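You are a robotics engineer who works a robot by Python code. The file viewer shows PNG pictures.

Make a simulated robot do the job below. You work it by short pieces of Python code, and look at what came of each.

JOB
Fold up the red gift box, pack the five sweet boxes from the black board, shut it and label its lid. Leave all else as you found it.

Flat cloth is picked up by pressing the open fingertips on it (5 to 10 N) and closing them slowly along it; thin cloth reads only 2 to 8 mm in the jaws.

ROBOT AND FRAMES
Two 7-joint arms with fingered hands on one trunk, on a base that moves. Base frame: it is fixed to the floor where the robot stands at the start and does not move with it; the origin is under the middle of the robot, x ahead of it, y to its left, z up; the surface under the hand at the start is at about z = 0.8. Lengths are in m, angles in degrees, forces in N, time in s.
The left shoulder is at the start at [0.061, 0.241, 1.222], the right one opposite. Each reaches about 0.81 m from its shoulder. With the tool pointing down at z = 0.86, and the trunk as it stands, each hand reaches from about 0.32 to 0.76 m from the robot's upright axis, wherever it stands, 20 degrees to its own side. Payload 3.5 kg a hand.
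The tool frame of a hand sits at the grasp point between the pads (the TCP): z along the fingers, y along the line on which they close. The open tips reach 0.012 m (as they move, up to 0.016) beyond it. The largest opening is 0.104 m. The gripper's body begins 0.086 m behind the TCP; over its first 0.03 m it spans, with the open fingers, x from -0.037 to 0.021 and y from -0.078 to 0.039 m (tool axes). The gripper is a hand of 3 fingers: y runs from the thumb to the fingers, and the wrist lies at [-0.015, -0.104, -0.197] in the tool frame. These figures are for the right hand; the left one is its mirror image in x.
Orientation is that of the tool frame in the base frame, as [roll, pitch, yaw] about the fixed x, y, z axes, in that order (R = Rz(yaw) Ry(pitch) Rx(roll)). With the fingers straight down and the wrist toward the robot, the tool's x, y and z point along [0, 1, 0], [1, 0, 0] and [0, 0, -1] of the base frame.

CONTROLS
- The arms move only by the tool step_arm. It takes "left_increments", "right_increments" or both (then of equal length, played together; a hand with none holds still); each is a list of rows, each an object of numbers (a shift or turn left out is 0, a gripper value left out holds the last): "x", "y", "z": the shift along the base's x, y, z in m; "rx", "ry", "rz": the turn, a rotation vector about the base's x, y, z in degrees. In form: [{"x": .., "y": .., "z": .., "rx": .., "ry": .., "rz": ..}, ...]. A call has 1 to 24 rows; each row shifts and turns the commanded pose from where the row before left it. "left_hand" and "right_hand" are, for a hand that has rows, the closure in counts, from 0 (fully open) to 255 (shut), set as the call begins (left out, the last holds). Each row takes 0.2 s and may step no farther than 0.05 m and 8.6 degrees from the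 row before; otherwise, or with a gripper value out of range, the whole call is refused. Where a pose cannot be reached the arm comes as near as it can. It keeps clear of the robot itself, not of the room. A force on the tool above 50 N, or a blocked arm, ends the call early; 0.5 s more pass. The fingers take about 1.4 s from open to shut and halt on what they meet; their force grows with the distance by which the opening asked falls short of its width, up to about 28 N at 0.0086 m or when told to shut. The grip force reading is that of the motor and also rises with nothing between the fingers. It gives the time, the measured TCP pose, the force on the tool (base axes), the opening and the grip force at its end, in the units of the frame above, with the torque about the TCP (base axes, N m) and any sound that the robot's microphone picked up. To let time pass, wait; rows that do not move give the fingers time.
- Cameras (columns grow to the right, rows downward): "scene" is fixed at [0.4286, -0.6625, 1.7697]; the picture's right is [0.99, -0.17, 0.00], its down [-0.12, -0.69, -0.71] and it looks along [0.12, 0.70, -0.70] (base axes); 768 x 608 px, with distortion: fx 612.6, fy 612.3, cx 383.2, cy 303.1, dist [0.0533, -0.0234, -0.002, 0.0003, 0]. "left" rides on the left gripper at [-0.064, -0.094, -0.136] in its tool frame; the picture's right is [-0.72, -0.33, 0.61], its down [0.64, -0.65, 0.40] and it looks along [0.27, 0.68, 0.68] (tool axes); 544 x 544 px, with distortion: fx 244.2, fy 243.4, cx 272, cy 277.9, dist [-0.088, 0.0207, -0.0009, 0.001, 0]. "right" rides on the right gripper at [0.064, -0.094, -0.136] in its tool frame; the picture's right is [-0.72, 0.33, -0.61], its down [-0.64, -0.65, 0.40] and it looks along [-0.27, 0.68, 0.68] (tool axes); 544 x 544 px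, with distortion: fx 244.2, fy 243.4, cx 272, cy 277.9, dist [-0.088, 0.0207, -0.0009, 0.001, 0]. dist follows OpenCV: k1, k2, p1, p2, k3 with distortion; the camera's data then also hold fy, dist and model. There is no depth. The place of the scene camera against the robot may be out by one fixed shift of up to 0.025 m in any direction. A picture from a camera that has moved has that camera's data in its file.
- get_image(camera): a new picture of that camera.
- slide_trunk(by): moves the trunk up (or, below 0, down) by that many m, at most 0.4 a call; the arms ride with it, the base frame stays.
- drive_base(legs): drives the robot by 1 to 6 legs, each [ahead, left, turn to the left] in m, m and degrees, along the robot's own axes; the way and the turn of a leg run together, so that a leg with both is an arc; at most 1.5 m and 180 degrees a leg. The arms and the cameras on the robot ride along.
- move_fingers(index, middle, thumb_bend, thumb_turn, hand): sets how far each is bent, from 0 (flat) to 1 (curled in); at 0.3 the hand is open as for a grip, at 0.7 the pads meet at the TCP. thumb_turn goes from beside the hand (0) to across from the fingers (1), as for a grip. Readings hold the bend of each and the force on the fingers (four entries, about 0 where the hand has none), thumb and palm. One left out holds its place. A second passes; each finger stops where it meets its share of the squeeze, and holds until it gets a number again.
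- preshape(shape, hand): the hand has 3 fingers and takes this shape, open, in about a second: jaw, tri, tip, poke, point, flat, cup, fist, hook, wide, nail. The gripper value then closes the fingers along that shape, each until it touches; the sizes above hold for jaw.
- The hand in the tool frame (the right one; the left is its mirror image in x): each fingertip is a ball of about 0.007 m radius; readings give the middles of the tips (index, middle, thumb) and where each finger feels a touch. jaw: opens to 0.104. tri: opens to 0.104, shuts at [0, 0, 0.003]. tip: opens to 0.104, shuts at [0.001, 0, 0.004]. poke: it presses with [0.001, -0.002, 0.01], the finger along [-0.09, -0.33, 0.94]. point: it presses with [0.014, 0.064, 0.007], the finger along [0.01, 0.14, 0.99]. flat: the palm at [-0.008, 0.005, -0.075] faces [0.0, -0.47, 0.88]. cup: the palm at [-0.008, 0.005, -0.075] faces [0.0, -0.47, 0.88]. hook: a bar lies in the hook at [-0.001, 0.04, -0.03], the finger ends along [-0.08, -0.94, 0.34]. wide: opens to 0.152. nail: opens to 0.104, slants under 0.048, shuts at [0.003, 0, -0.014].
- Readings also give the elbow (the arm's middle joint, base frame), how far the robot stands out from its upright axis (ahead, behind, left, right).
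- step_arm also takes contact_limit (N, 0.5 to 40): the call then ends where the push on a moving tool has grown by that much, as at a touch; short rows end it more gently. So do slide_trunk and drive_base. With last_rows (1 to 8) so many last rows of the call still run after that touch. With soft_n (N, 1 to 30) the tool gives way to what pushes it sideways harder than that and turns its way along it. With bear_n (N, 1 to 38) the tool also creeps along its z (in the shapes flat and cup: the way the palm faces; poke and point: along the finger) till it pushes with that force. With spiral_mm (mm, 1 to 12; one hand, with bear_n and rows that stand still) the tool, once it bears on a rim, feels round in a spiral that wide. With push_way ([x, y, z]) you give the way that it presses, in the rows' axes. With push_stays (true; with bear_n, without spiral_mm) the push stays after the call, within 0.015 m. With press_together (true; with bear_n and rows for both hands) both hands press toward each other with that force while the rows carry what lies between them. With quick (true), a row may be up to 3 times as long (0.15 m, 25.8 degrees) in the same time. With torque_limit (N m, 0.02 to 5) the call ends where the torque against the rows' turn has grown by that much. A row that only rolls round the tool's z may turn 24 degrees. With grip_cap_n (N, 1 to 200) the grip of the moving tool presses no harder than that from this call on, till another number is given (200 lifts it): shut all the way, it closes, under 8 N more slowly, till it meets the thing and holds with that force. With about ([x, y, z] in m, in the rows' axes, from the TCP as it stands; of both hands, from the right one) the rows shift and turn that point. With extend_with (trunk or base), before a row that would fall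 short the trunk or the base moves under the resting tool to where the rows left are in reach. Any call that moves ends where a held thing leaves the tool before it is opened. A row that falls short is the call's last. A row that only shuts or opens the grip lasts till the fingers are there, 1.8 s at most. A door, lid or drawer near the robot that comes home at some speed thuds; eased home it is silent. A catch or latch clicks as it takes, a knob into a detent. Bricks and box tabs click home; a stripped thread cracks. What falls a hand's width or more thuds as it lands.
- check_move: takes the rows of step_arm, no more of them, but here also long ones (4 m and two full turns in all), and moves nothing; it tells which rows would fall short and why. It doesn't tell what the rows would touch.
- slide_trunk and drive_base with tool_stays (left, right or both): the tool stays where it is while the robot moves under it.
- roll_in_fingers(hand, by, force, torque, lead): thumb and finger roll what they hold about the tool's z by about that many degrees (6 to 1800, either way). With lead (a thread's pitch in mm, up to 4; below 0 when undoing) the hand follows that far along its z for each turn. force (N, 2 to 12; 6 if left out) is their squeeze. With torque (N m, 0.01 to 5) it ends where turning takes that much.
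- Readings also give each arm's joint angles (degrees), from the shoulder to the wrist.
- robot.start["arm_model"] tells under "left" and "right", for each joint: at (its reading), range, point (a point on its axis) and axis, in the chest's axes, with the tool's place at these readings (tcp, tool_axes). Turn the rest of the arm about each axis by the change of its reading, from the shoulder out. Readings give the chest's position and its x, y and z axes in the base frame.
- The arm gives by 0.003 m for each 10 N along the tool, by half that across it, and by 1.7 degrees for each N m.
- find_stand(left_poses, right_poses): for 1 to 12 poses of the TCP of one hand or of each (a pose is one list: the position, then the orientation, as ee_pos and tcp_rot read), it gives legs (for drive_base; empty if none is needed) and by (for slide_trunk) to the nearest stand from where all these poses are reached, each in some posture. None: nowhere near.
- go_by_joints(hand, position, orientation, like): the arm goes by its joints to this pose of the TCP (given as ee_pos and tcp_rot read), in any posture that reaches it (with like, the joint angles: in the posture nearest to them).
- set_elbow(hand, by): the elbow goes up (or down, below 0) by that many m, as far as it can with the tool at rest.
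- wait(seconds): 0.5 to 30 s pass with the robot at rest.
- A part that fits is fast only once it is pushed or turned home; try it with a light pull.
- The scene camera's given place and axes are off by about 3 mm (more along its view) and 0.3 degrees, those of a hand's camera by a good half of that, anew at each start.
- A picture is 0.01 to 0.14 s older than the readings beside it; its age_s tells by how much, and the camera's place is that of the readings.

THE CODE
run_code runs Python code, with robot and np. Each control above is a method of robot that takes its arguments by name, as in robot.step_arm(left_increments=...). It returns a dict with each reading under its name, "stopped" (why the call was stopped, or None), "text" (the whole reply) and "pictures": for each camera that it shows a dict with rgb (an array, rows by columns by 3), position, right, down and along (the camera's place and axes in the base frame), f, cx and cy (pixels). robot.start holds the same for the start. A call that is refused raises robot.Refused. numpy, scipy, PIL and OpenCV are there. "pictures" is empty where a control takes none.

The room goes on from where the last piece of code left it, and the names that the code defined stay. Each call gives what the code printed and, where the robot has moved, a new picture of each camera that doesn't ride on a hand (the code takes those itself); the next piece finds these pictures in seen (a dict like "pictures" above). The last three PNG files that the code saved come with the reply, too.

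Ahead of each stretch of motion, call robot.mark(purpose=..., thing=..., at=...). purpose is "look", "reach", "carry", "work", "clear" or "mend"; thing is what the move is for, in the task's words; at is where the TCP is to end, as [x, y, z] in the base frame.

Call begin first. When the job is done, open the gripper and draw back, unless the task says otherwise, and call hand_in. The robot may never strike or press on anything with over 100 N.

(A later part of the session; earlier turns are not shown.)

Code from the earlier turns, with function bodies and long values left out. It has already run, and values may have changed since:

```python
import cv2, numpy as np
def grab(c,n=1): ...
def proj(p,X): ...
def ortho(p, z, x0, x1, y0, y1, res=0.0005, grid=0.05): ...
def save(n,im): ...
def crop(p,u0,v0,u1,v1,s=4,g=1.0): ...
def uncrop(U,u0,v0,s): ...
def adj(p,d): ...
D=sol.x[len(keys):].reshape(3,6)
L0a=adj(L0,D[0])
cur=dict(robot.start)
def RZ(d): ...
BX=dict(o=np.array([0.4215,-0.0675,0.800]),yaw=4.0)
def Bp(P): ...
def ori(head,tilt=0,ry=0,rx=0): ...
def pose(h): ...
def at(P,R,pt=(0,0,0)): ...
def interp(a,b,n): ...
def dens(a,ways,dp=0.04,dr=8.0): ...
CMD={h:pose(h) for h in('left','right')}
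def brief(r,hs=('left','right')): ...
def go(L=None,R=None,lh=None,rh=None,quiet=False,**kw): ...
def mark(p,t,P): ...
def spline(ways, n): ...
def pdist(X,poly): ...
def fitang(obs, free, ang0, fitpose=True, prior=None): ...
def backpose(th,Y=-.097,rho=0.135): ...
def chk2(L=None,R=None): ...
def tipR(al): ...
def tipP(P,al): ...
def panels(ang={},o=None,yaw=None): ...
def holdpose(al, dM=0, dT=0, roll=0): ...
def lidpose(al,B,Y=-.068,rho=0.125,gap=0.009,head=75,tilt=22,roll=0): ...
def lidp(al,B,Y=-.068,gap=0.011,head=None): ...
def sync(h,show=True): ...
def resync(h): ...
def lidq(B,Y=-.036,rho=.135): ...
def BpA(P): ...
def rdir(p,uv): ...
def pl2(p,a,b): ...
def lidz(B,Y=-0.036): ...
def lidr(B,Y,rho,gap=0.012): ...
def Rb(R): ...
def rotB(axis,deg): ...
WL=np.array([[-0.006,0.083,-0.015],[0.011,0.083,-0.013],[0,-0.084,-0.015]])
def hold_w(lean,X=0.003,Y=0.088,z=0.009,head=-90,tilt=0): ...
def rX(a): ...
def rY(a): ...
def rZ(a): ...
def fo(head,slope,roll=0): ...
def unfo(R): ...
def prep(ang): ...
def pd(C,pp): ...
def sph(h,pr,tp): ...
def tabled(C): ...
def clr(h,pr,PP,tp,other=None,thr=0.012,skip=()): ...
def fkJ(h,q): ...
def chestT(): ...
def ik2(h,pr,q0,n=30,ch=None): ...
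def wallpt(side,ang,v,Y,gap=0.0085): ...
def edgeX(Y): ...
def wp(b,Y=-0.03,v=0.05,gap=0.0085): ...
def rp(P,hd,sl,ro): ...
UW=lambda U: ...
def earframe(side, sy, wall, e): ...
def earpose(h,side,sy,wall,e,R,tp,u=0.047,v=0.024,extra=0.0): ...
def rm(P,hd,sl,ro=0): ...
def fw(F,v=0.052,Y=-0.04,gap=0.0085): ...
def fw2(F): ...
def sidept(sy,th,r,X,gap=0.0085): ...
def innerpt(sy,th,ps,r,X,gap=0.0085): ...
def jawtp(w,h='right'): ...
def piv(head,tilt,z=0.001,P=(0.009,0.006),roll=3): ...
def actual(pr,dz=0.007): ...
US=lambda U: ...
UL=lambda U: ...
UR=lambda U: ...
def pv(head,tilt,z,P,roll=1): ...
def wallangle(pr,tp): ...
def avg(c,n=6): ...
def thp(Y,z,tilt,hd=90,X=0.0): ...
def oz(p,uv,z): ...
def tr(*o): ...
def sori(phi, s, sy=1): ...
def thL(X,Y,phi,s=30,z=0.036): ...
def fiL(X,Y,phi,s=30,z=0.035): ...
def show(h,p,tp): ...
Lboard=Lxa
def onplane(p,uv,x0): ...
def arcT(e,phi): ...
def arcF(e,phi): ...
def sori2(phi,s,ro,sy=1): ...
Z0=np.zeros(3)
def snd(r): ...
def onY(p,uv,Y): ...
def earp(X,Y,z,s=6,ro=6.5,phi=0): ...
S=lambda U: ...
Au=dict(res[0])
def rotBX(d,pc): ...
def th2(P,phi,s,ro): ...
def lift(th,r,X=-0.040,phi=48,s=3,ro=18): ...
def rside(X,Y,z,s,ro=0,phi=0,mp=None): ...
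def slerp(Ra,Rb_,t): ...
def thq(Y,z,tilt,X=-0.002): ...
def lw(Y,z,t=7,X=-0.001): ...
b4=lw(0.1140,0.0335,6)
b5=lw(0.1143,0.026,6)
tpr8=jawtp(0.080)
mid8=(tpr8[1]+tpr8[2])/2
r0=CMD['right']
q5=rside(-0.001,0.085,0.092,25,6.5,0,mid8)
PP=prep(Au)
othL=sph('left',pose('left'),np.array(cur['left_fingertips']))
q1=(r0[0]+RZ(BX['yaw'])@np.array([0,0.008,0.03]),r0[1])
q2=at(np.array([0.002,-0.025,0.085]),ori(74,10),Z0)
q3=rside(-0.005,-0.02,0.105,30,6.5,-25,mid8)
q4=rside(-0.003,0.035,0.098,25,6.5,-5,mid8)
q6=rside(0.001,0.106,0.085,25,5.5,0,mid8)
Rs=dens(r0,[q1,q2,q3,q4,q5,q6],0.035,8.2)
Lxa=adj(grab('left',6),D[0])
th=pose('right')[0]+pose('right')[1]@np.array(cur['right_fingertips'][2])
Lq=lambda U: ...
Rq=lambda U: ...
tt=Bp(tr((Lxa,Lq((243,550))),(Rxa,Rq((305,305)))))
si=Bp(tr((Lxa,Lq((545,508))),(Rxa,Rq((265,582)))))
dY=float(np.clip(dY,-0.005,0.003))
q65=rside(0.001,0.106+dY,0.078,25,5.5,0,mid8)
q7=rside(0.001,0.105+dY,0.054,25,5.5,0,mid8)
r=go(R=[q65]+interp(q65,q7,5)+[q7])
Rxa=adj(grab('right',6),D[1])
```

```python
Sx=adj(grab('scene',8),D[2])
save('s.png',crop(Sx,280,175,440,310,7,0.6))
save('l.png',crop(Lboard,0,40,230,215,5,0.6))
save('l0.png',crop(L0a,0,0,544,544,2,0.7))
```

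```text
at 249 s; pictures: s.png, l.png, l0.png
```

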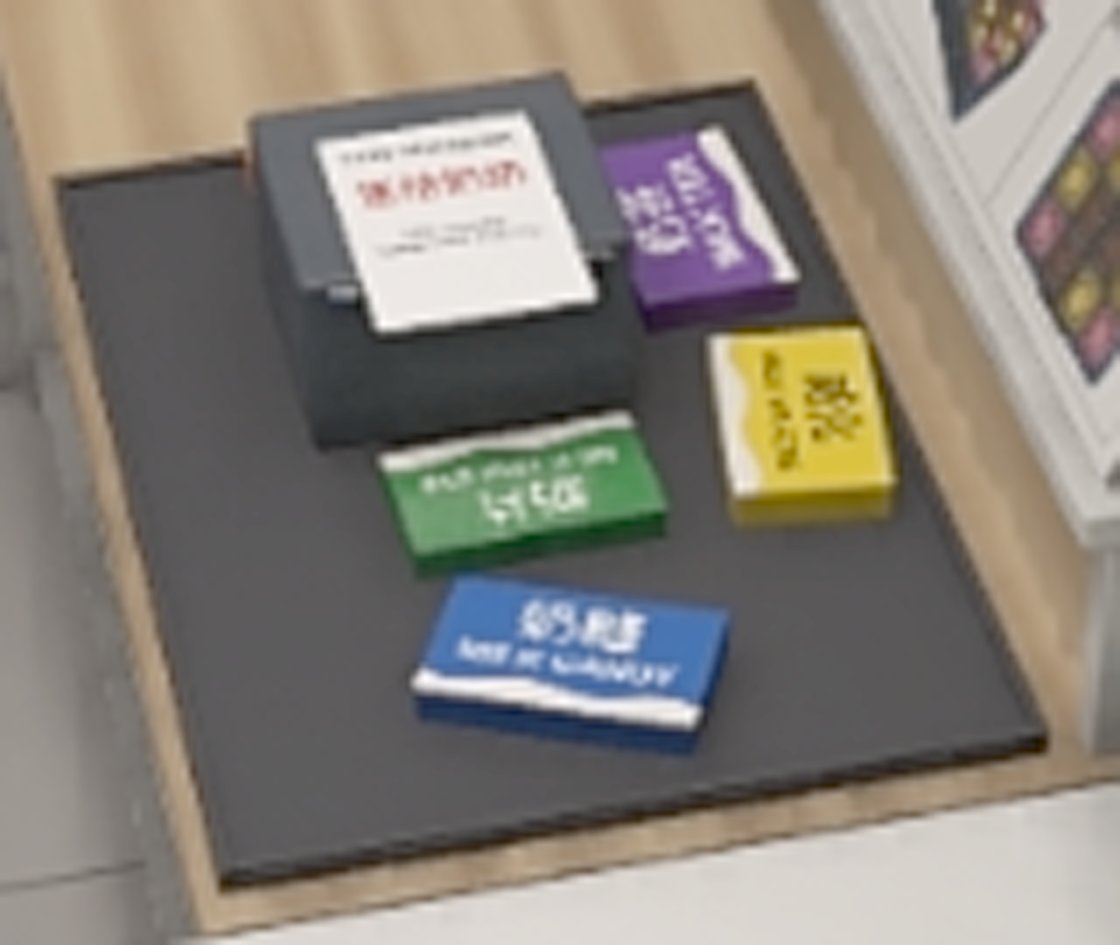

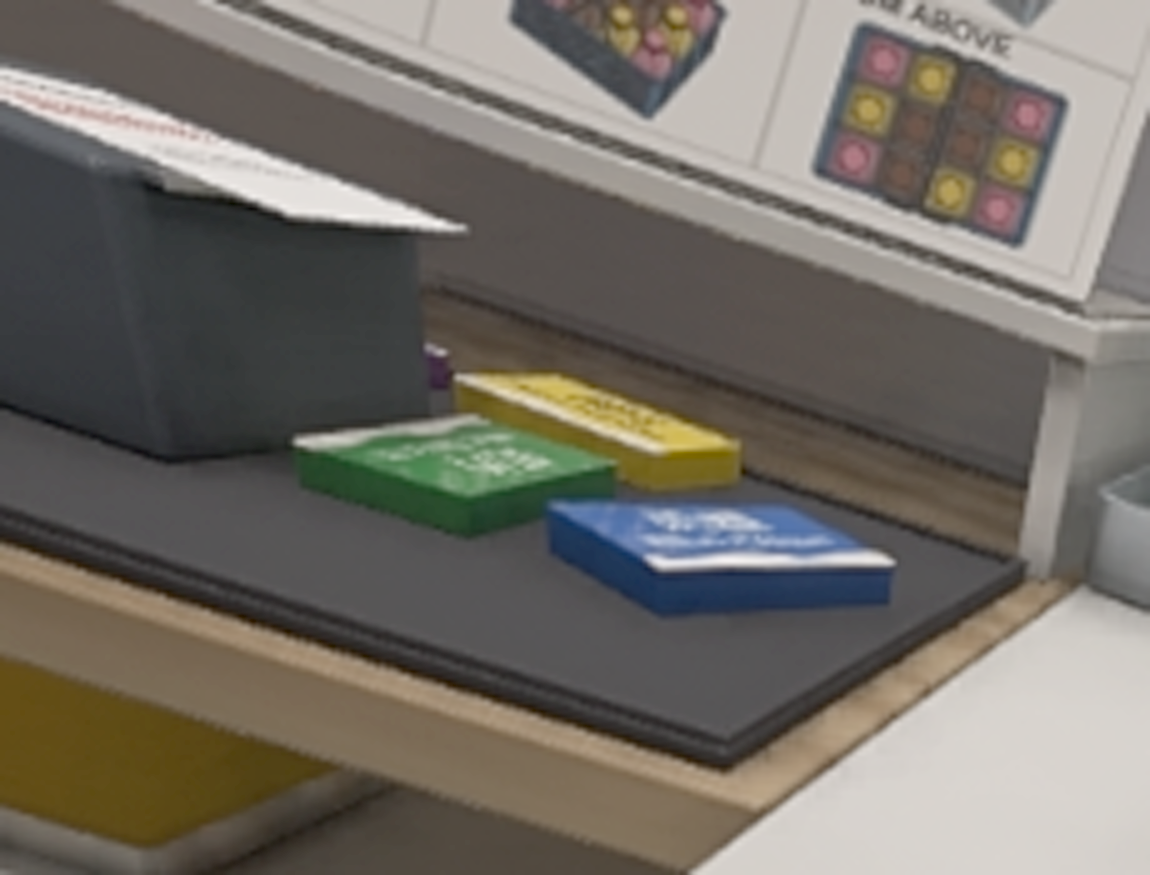

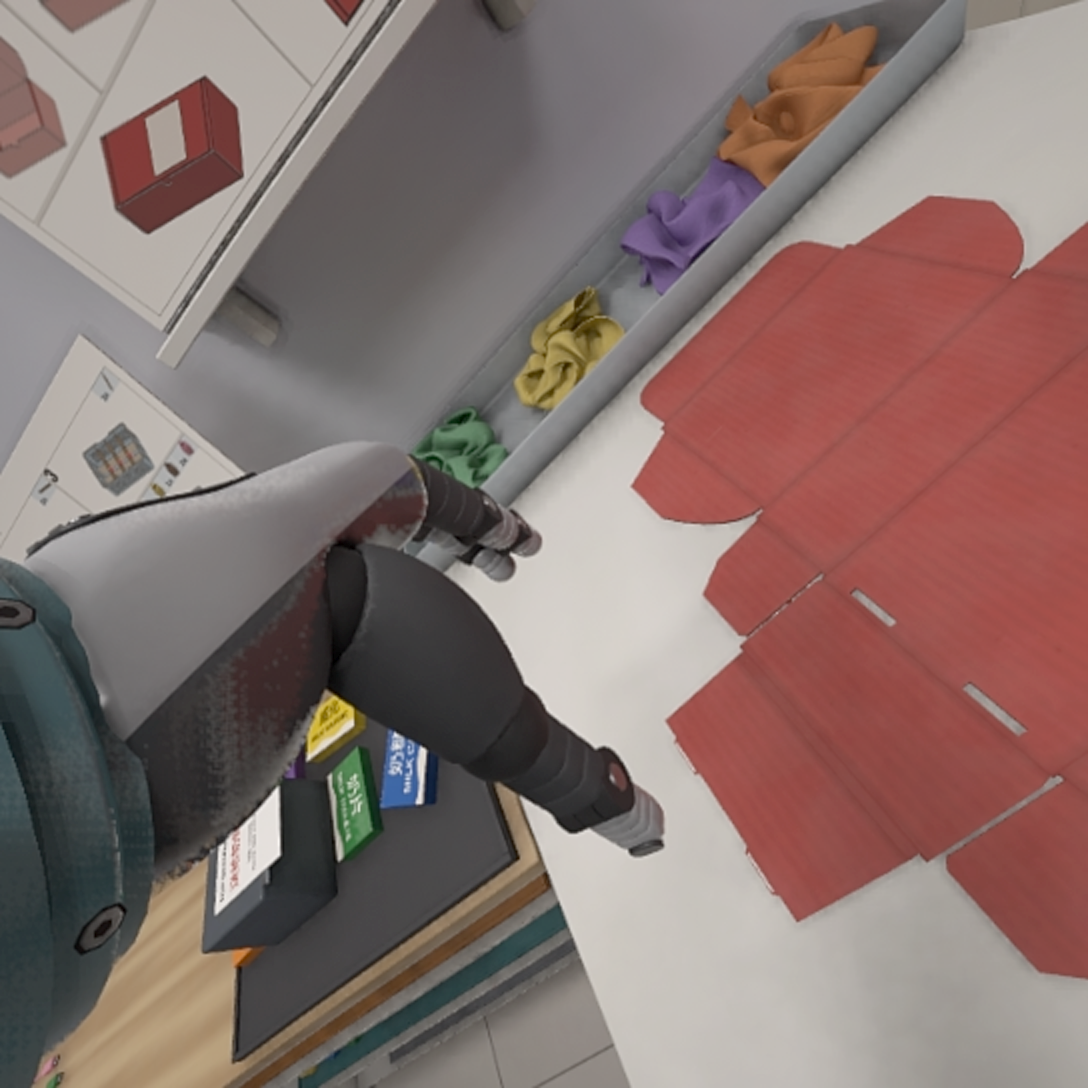

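```python
S=lambda U: uncrop(U,280,175,7); Lq=lambda U: uncrop(U,0,40,5); L0q=lambda U: np.array(U)/2-0.25
T={}
for nm,a,b in [('blue nl',(413,690),(655,571)),('blue nr',(700,724),(893,564)),('blue fr',(730,610),(795,500)),('blue fl',(455,574),(548,503)),('blue nl bot',(418,720),(657,614)),
 ('green nl',(415,556),(468,496)),('green nr',(667,508),(616,463)),('green fr',(630,412),(468,415)),('green fl',(380,457),(295,441)),
 ('yel nl',(735,498),(648,456)),('yel nr',(895,482),(740,441)),('yel fr',(862,326),(557,374)),('yel fl',(708,335),(455,376)),
 ('label nl',(375,333),(290,219)),('label nr',(598,300),(466,229)),('disp nl bot',(315,445),(168,460)),('disp nl top',(303,288),(95,158)),('board nl',(220,875),(727,742)),('board nr',(1045,735),(1022,560))]:
    T[nm]=tr((Sx,S(a)),(Lboard,Lq(b))); print(nm,np.round(T[nm],4), np.round(np.array(proj(Sx,T[nm])).reshape(-1)[:2]-S(a),1))
for nm,a,b in [('label fl',(317,142),(214,914)),('label nl',(375,333),(279,858)),('disp fl top',(248,118),(203,950)),('board fl',(55,180),(235,1060)),('board nl',(220,875),(517,860)),('green fl',(380,457),(338,862)),('blue fl',(455,574),(381,808))]:
    P_=tr((Sx,S(a)),(L0a,L0q(b))); print('L0',nm,np.round(P_,4))
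for U in [(233,964),(263,948),(240,966)]: print('orange',np.round(oz(L0a,L0q(U),0.825),4))
```

```text
blue nl [0.5135 0.4039 0.8207] [-0.1 -0.3]
blue nr [0.6043 0.3695 0.8213] [-0.  -0.2]
blue fr [0.623  0.4185 0.8266] [-0.1 -0.2]
blue fl [0.5347 0.4556 0.8237] [0.  0.1]
blue nl bot [0.5145 0.4037 0.8075] [-0.1 -0.4]
green nl [0.5226 0.4731 0.8206] [-0.2 -0.4]
green nr [0.6121 0.4836 0.8205] [-0.1 -0.4]
green fr [0.6079 0.5398 0.8204] [-0.2 -0.5]
green fl [0.5172 0.5274 0.8212] [-0.1 -0.2]
yel nl [0.6364 0.4862 0.8201] [-0.2 -0.6]
yel nr [0.6921 0.4806 0.8239] [-0.2 -0.6]
yel fr [0.6981 0.5693 0.8244] [-0.2 -0.4]
yel fl [0.6423 0.573  0.8242] [-0.  -0.1]
label nl [0.518  0.5186 0.8812] [-0.1 -0.1]
label nr [0.5952 0.5252 0.8819] [-0.3 -0.6]
disp nl bot [0.4963 0.5517 0.81  ] [-0. -0.]
disp nl top [0.4961 0.5498 0.8813] [-0.3 -0.5]
board nl [0.4427 0.3382 0.8086] [0. 0.]
board nr [0.7186 0.3599 0.8091] [-0.2 -0.9]
L0 label fl [0.5095 0.6212 0.8909]
L0 label nl [0.5168 0.5151 0.8857]
L0 disp fl top [0.4873 0.6422 0.889 ]
L0 board fl [0.4153 0.7207 0.8174]
L0 board nl [0.4421 0.3386 0.8067]
L0 green fl [0.5166 0.5246 0.8246]
L0 blue fl [0.5344 0.4538 0.826 ]
orange [0.4922 0.7241 0.825 ]
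orange [0.4879 0.6623 0.825 ]
orange [0.486  0.7084 0.825 ]
at 249 s; pictures: none, as the robot has not moved
```

```python
def rect(p,Us,z):
    P_=np.array([oz(p,u,z) for u in Us]); c=P_.mean(0); e1=(P_[1]-P_[0]+P_[2]-P_[3])/2; e2=(P_[3]-P_[0]+P_[2]-P_[1])/2
    return dict(c=c,a1=np.degrees(np.arctan2(e1[1],e1[0])),l1=np.linalg.norm(e1),a2=np.degrees(np.arctan2(e2[1],e2[0])),l2=np.linalg.norm(e2),P=P_)
SW={}
for nm,Us,z in [('blue',[(413,690),(700,724),(730,610),(455,574)],0.8235),('green',[(415,556),(667,508),(630,412),(380,457)],0.8235),('yellow',[(735,498),(895,482),(862,326),(708,335)],0.8235),('purple',[(648,308),(800,280),(720,127),(577,150)],0.8235),
  ('label',[(375,333),(598,300),(525,112),(317,142)],0.8835),('disp',[(303,288),(630,240),(562,72),(248,118)],0.8825),('board',[(220,875),(1045,735),(755,82),(55,180)],0.8085)]:
    SW[nm]=rect(Sx,[S(u) for u in Us],z); d=SW[nm]; print(nm,np.round(d['c'],4),round(d['a1'],1),round(d['l1'],4),round(d['a2'],1),round(d['l2'],4),np.round(d['P'][:,:2],3).tolist())
print('shelf corner',np.round(tr((Sx,S((1087,530))),(Lboard,Lq((1092,335)))),3),'post foot',np.round(tr((Sx,S((1085,755))),(Lboard,Lq((1050,578)))),3))
print('shelf far',np.round(oz(Sx,S((790,0)),0.893),3))
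print('table corners',np.round(oz(Sx,(218.5,325),0.8005),3),np.round(oz(Sx,(441,288),0.8005),3))
im=ortho(Sx,0.8235,0.40,0.80,0.30,0.80,0.0005,0.05); save('o.png',im)
```

```text
blue [0.5689 0.4109 0.8235] -20.7 0.0959 69.8 0.0594 [[0.513, 0.4], [0.604, 0.366], [0.624, 0.421], [0.535, 0.456]]
green [0.5647 0.501  0.8235] 6.5 0.0903 94.9 0.0558 [[0.522, 0.468], [0.612, 0.479], [0.607, 0.534], [0.517, 0.524]]
yellow [0.6672 0.5253 0.8235] -2.8 0.0563 85.9 0.0922 [[0.636, 0.48], [0.692, 0.479], [0.698, 0.569], [0.642, 0.573]]
purple [0.647  0.6483 0.8235] 6.4 0.0575 96.2 0.1034 [[0.624, 0.593], [0.681, 0.6], [0.67, 0.702], [0.613, 0.697]]
label [0.5526 0.5759 0.8835] 4.2 0.0769 93.9 0.1163 [[0.518, 0.515], [0.595, 0.521], [0.587, 0.637], [0.511, 0.631]]
disp [0.55   0.6034 0.8825] 4.4 0.1159 94.5 0.1065 [[0.497, 0.546], [0.612, 0.554], [0.604, 0.661], [0.488, 0.652]]
board [0.5673 0.5453 0.8085] 4.0 0.2769 93.9 0.3957 [[0.443, 0.338], [0.718, 0.358], [0.692, 0.752], [0.416, 0.733]]
shelf corner [0.725 0.349 0.904] post foot [0.731 0.351 0.804]
shelf far [0.691 0.678 0.893]
table corners [0.239 0.302 0.8  ] [0.742 0.333 0.8  ]
at 249 s; pictures: o.png
```

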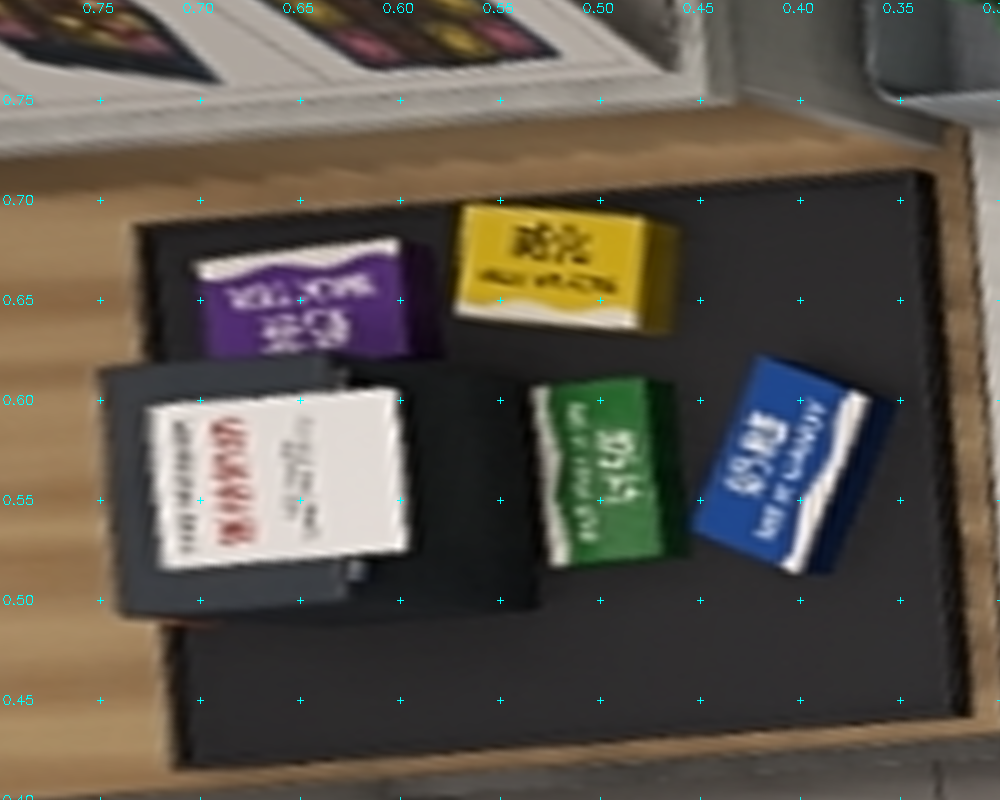

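```python
Lxa=adj(grab('left',4),D[0]); Rxa=adj(grab('right',4),D[1])
save('l.png',crop(Lxa,0,0,544,544,2,0.7)); save('r.png',crop(Rxa,0,0,544,544,2,0.7)); save('lb.png',crop(Lboard,0,0,544,544,2,0.7))
```

```text
at 249 s; pictures: l.png, r.png, lb.png
```

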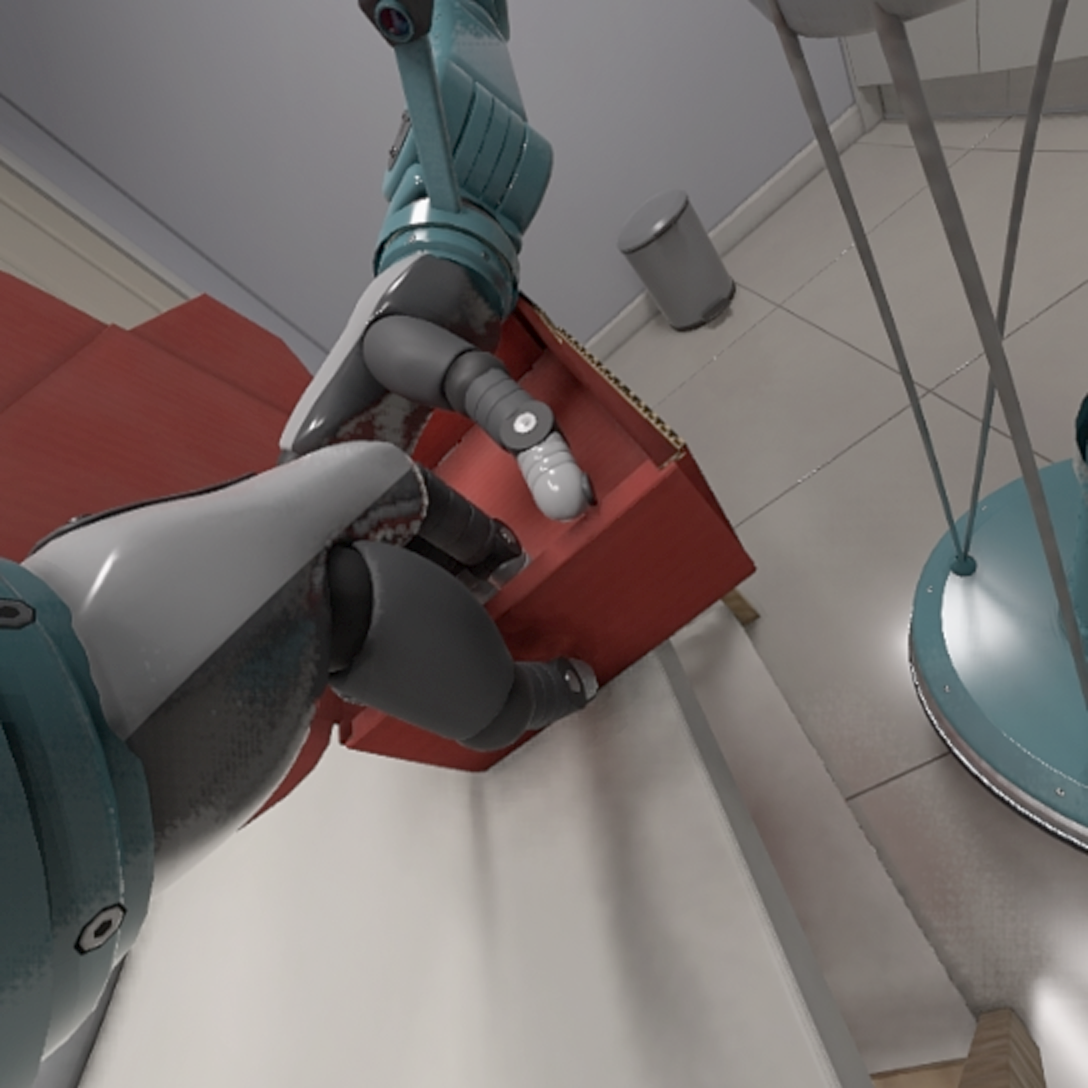

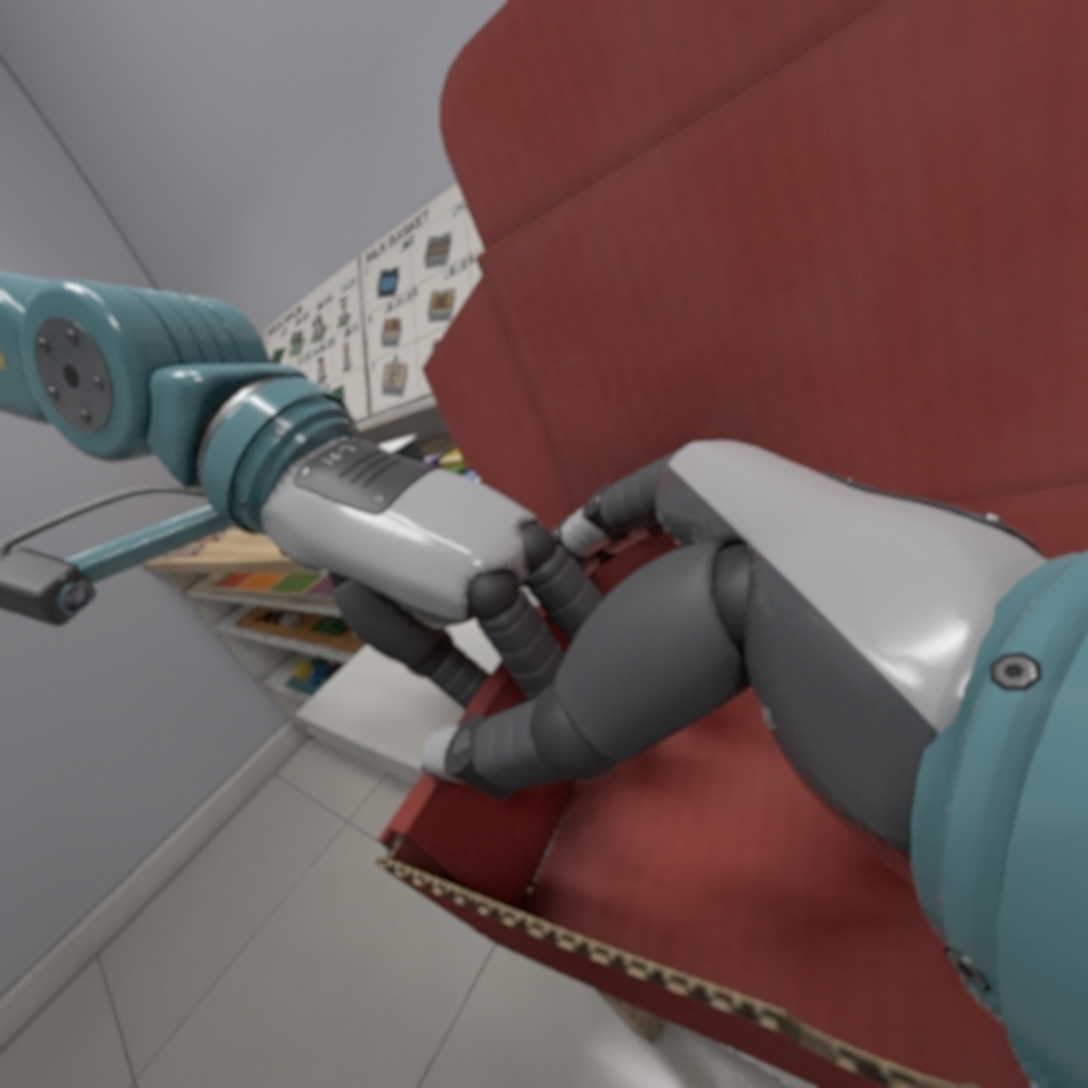

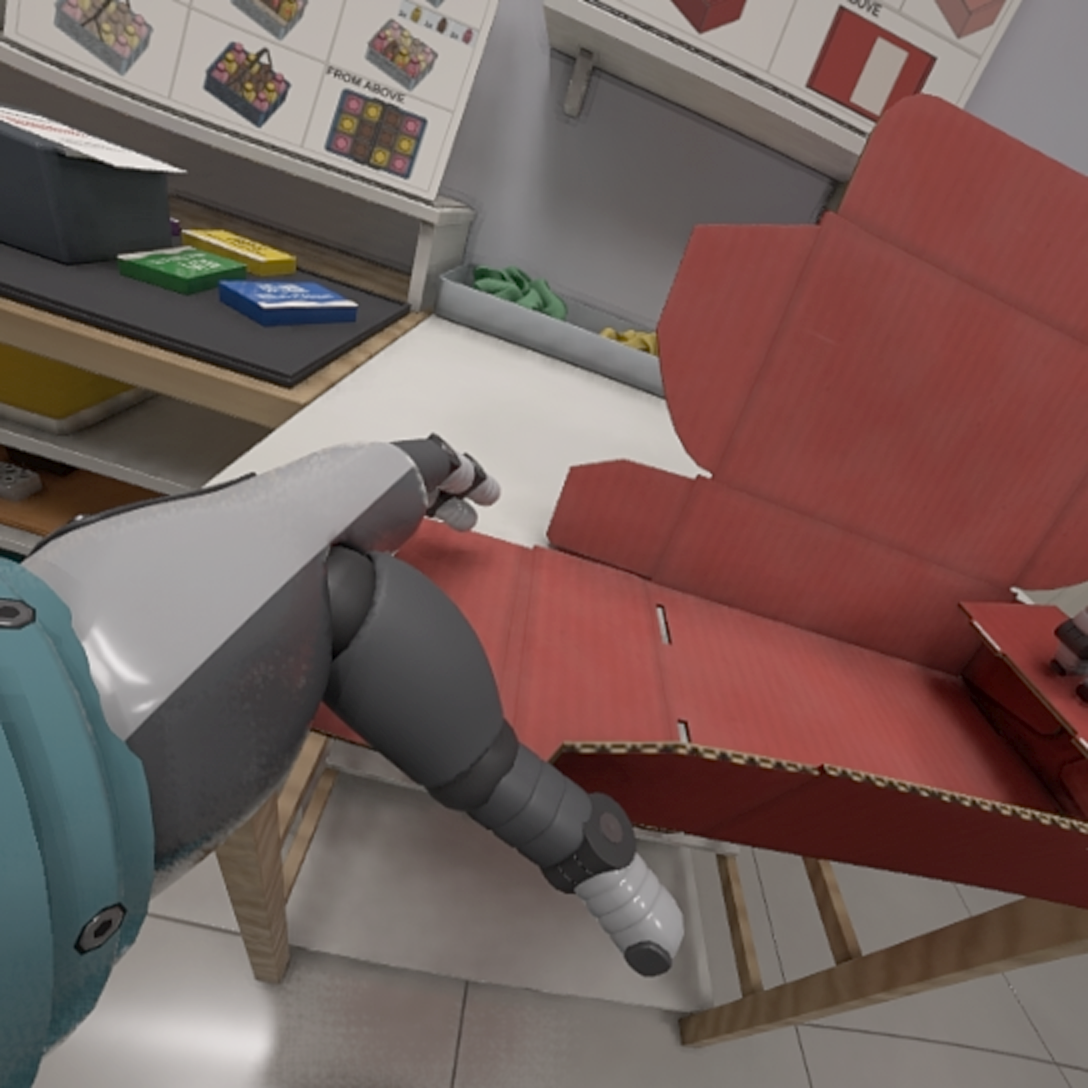

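```python
import inspect
print(BX,Au,SW)
print(brief(cur))
print(cur.keys())
```

```text
{'o': array([ 0.2962999 , -0.03650734,  0.8005    ]), 'yaw': 9.885660877964057} {'B': 87, 'lid': -6, 'BeL': 90, 'BeR': 92, 'dR': 31.630675418457074, 'dL': -5.133955901316612, 'tuck': -1.5523950987676836, 'F': 85, 'FeR': 92, 'FeL': 90, 'oR': 90, 'iR': 180, 'oL': 90, 'iL': 180} {'blue': {'c': array([0.56888274, 0.41086419, 0.8235    ]), 'a1': np.float64(-20.707637182168657), 'l1': np.float64(0.09591699357979075), 'a2': np.float64(69.76127212180434), 'l2': np.float64(0.05938483741143687), 'P': array([[0.51333143, 0.39951873, 0.8235    ],
       [0.60389091, 0.36649126, 0.8235    ],
       [0.62359503, 0.42132091, 0.8235    ],
       [0.5347136 , 0.45612584, 0.8235    ]])}, 'green': {'c': array([0.56465703, 0.50104289, 0.8235    ]), 'a1': np.float64(6.546593366106855), 'l1': np.float64(0.09033535878508382), 'a2': np.float64(94.89448674554491), 'l2': np.float64(0.055782559332845656), 'P': array([[0.52248918, 0.46796284, 0.8235    ],
       [0.6115843 , 0.4785438 , 0.8235    ],
       [0.60747608, 0.53384123, 0.8235    ],
       [0.51707855, 0.52382371, 0.8235    ]])}, 'yellow': {'c': array([0.66720626, 0.52526267, 0.8235    ]), 'a1': np.float64(-2.8212983961870104), 'l1': np.float64(0.05629651775560639), 'a2': np.float64(85.94812358314265), 'l2': np.float64(0.09216901852437413), 'P': array([[0.63572625, 0.47982923, 0.8235    ],
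       [0.69217364, 0.47875747, 0.8235    ],
       [0.69846717, 0.56899689, 0.8235    ],
       [0.64245799, 0.57346708, 0.8235    ]])}, 'purple': {'c': array([0.64695086, 0.64826431, 0.8235    ]), 'a1': np.float64(6.366752679135126), 'l1': np.float64(0.057455174128592426), 'a2': np.float64(96.24937150962398), 'l2': np.float64(0.10339117717875793), 'P': array([[0.62366469, 0.59330751, 0.8235    ],
       [0.68149177, 0.60044433, 0.8235    ],
       [0.66951076, 0.70245562, 0.8235    ],
       [0.61313621, 0.69684978, 0.8235    ]])}, 'label': {'c': array([0.55256543, 0.57588671, 0.8835    ]), 'a1': np.float64(4.185657809873947), 'l1': np.float64(0.0768903960885809), 'a2': np.float64(93.90970195367382), 'l2': np.float64(0.11628136829542492), 'P': array([[0.51782821, 0.51520131, 0.8835    ],
       [0.5952312 , 0.52056135, 0.8835    ],
       [0.58658497, 0.63682418, 0.8835    ],
       [0.51061733, 0.63095999, 0.8835    ]])}, 'disp': {'c': array([0.54995962, 0.60341266, 0.8825    ]), 'a1': np.float64(4.427217153848826), 'l1': np.float64(0.11588366704965095), 'a2': np.float64(94.50297831578348), 'l2': np.float64(0.1065428880832856), 'P': array([[0.49654183, 0.54620822, 0.8825    ],
       [0.61174219, 0.55440308, 0.8825    ],
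       [0.60371494, 0.66136761, 0.8825    ],
       [0.48783952, 0.65167173, 0.8825    ]])}, 'board': {'c': array([0.56730745, 0.54533802, 0.8085    ]), 'a1': np.float64(3.9952098528176405), 'l1': np.float64(0.276854057966475), 'a2': np.float64(93.85510223113695), 'l2': np.float64(0.3956911896103272), 'P': array([[0.44272613, 0.33833552, 0.8085    ],
       [0.71849246, 0.35754466, 0.8085    ],
       [0.69230371, 0.75242064, 0.8085    ],
       [0.4157075 , 0.73305123, 0.8085    ]])}}
right joints allow a turn about the tool's z of: [130.0, -10.0] | heard: click, click
L B [-0.0029  0.1164  0.0278] rot [174.1, -0.1, 9.8] F [0.6, 3.2, 2.6] w 0.0108 gf 6.2 ff [3.4, 0.0, 0.1, 0.0, 5.4, 0.0] q [  86   28 -119  106  -96   19  161]
   tipsB [[-0.0089, 0.1075, 0.0248], [0.0074, 0.1043, 0.0267], [-0.0013, 0.1267, 0.0245]] bend [0.69, 0.67, 0.66, 1.0] cmd-meas [ 0.0022 -0.0018 -0.0018]
R B [-0.0009  0.106   0.0734] rot [164.5, -65.2, 117.1] F [-2.7, -2.6, 26.0] w 0.0789 gf 1.2 ff [0.1, 20.0, 0.0, 0.0, 9.0, 0.0] q [ 23  46 -70 117 -45 -18 150]
   tipsB [[0.0402, 0.115, 0.0815], [0.0487, 0.1094, 0.0741], [-0.0455, 0.1104, 0.0738]] bend [0.42, 0.38, 0.41, 0.95] cmd-meas [ 0.0021 -0.0018 -0.0129]
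None
dict_keys(['stopped', 'text', 'time_s', 'left_ee_pos', 'left_tcp_rot', 'left_wrist_force', 'left_wrist_torque', 'left_width', 'left_finger_force', 'left_shape', 'left_bend', 'left_finger forces', 'left_fingertips', 'left_joint angles', 'left_elbow', 'right_ee_pos', 'right_tcp_rot', 'right_wrist_force', 'right_wrist_torque', 'right_width', 'right_finger_force', 'right_shape', 'right_bend', 'right_finger forces', 'right_fingertips', 'right_joint angles', 'right_elbow', 'trunk travel left (down, up)', 'robot x, y, heading', 'stands out', 'chest position', 'chest axes', 'pictures', 'arm_model', "left joints allow a turn about the tool's z of", "right joints allow a turn about the tool's z of", 'stopped in row 6 (left hand)', 'left_still pressing with', 'stopped in row 6 (right hand)', 'stopped in row 7 (right hand)', 'left_mean force', 'right_mean force', 'stopped in row 3 (right hand)', 'stopped in row 5 (right hand)', 'stopped in row 3 (left hand)', 'stopped in row 2 (left hand)', 'heard', 'left_touch', 'right_touch'])
at 249 s; pictures: none, as the robot has not moved
```

```python
print(WL,mid8,Z0)
S=adj(grab('scene'),D[2]); Lc=adj(grab('left'),D[0]); Rc=adj(grab('right'),D[1])
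save('s.png',crop(S,0,0,768,608,2,1.0)); save('l.png',crop(Lc,0,0,544,544,2,1.0)); save('r.png',crop(Rc,0,0,544,544,2,1.0))
```

```text
[[-0.006  0.083 -0.015]
 [ 0.011  0.083 -0.013]
 [ 0.    -0.084 -0.015]] [-0.0055 -0.0004  0.0035] [0. 0. 0.]
at 249 s; pictures: s.png, l.png, r.png
```

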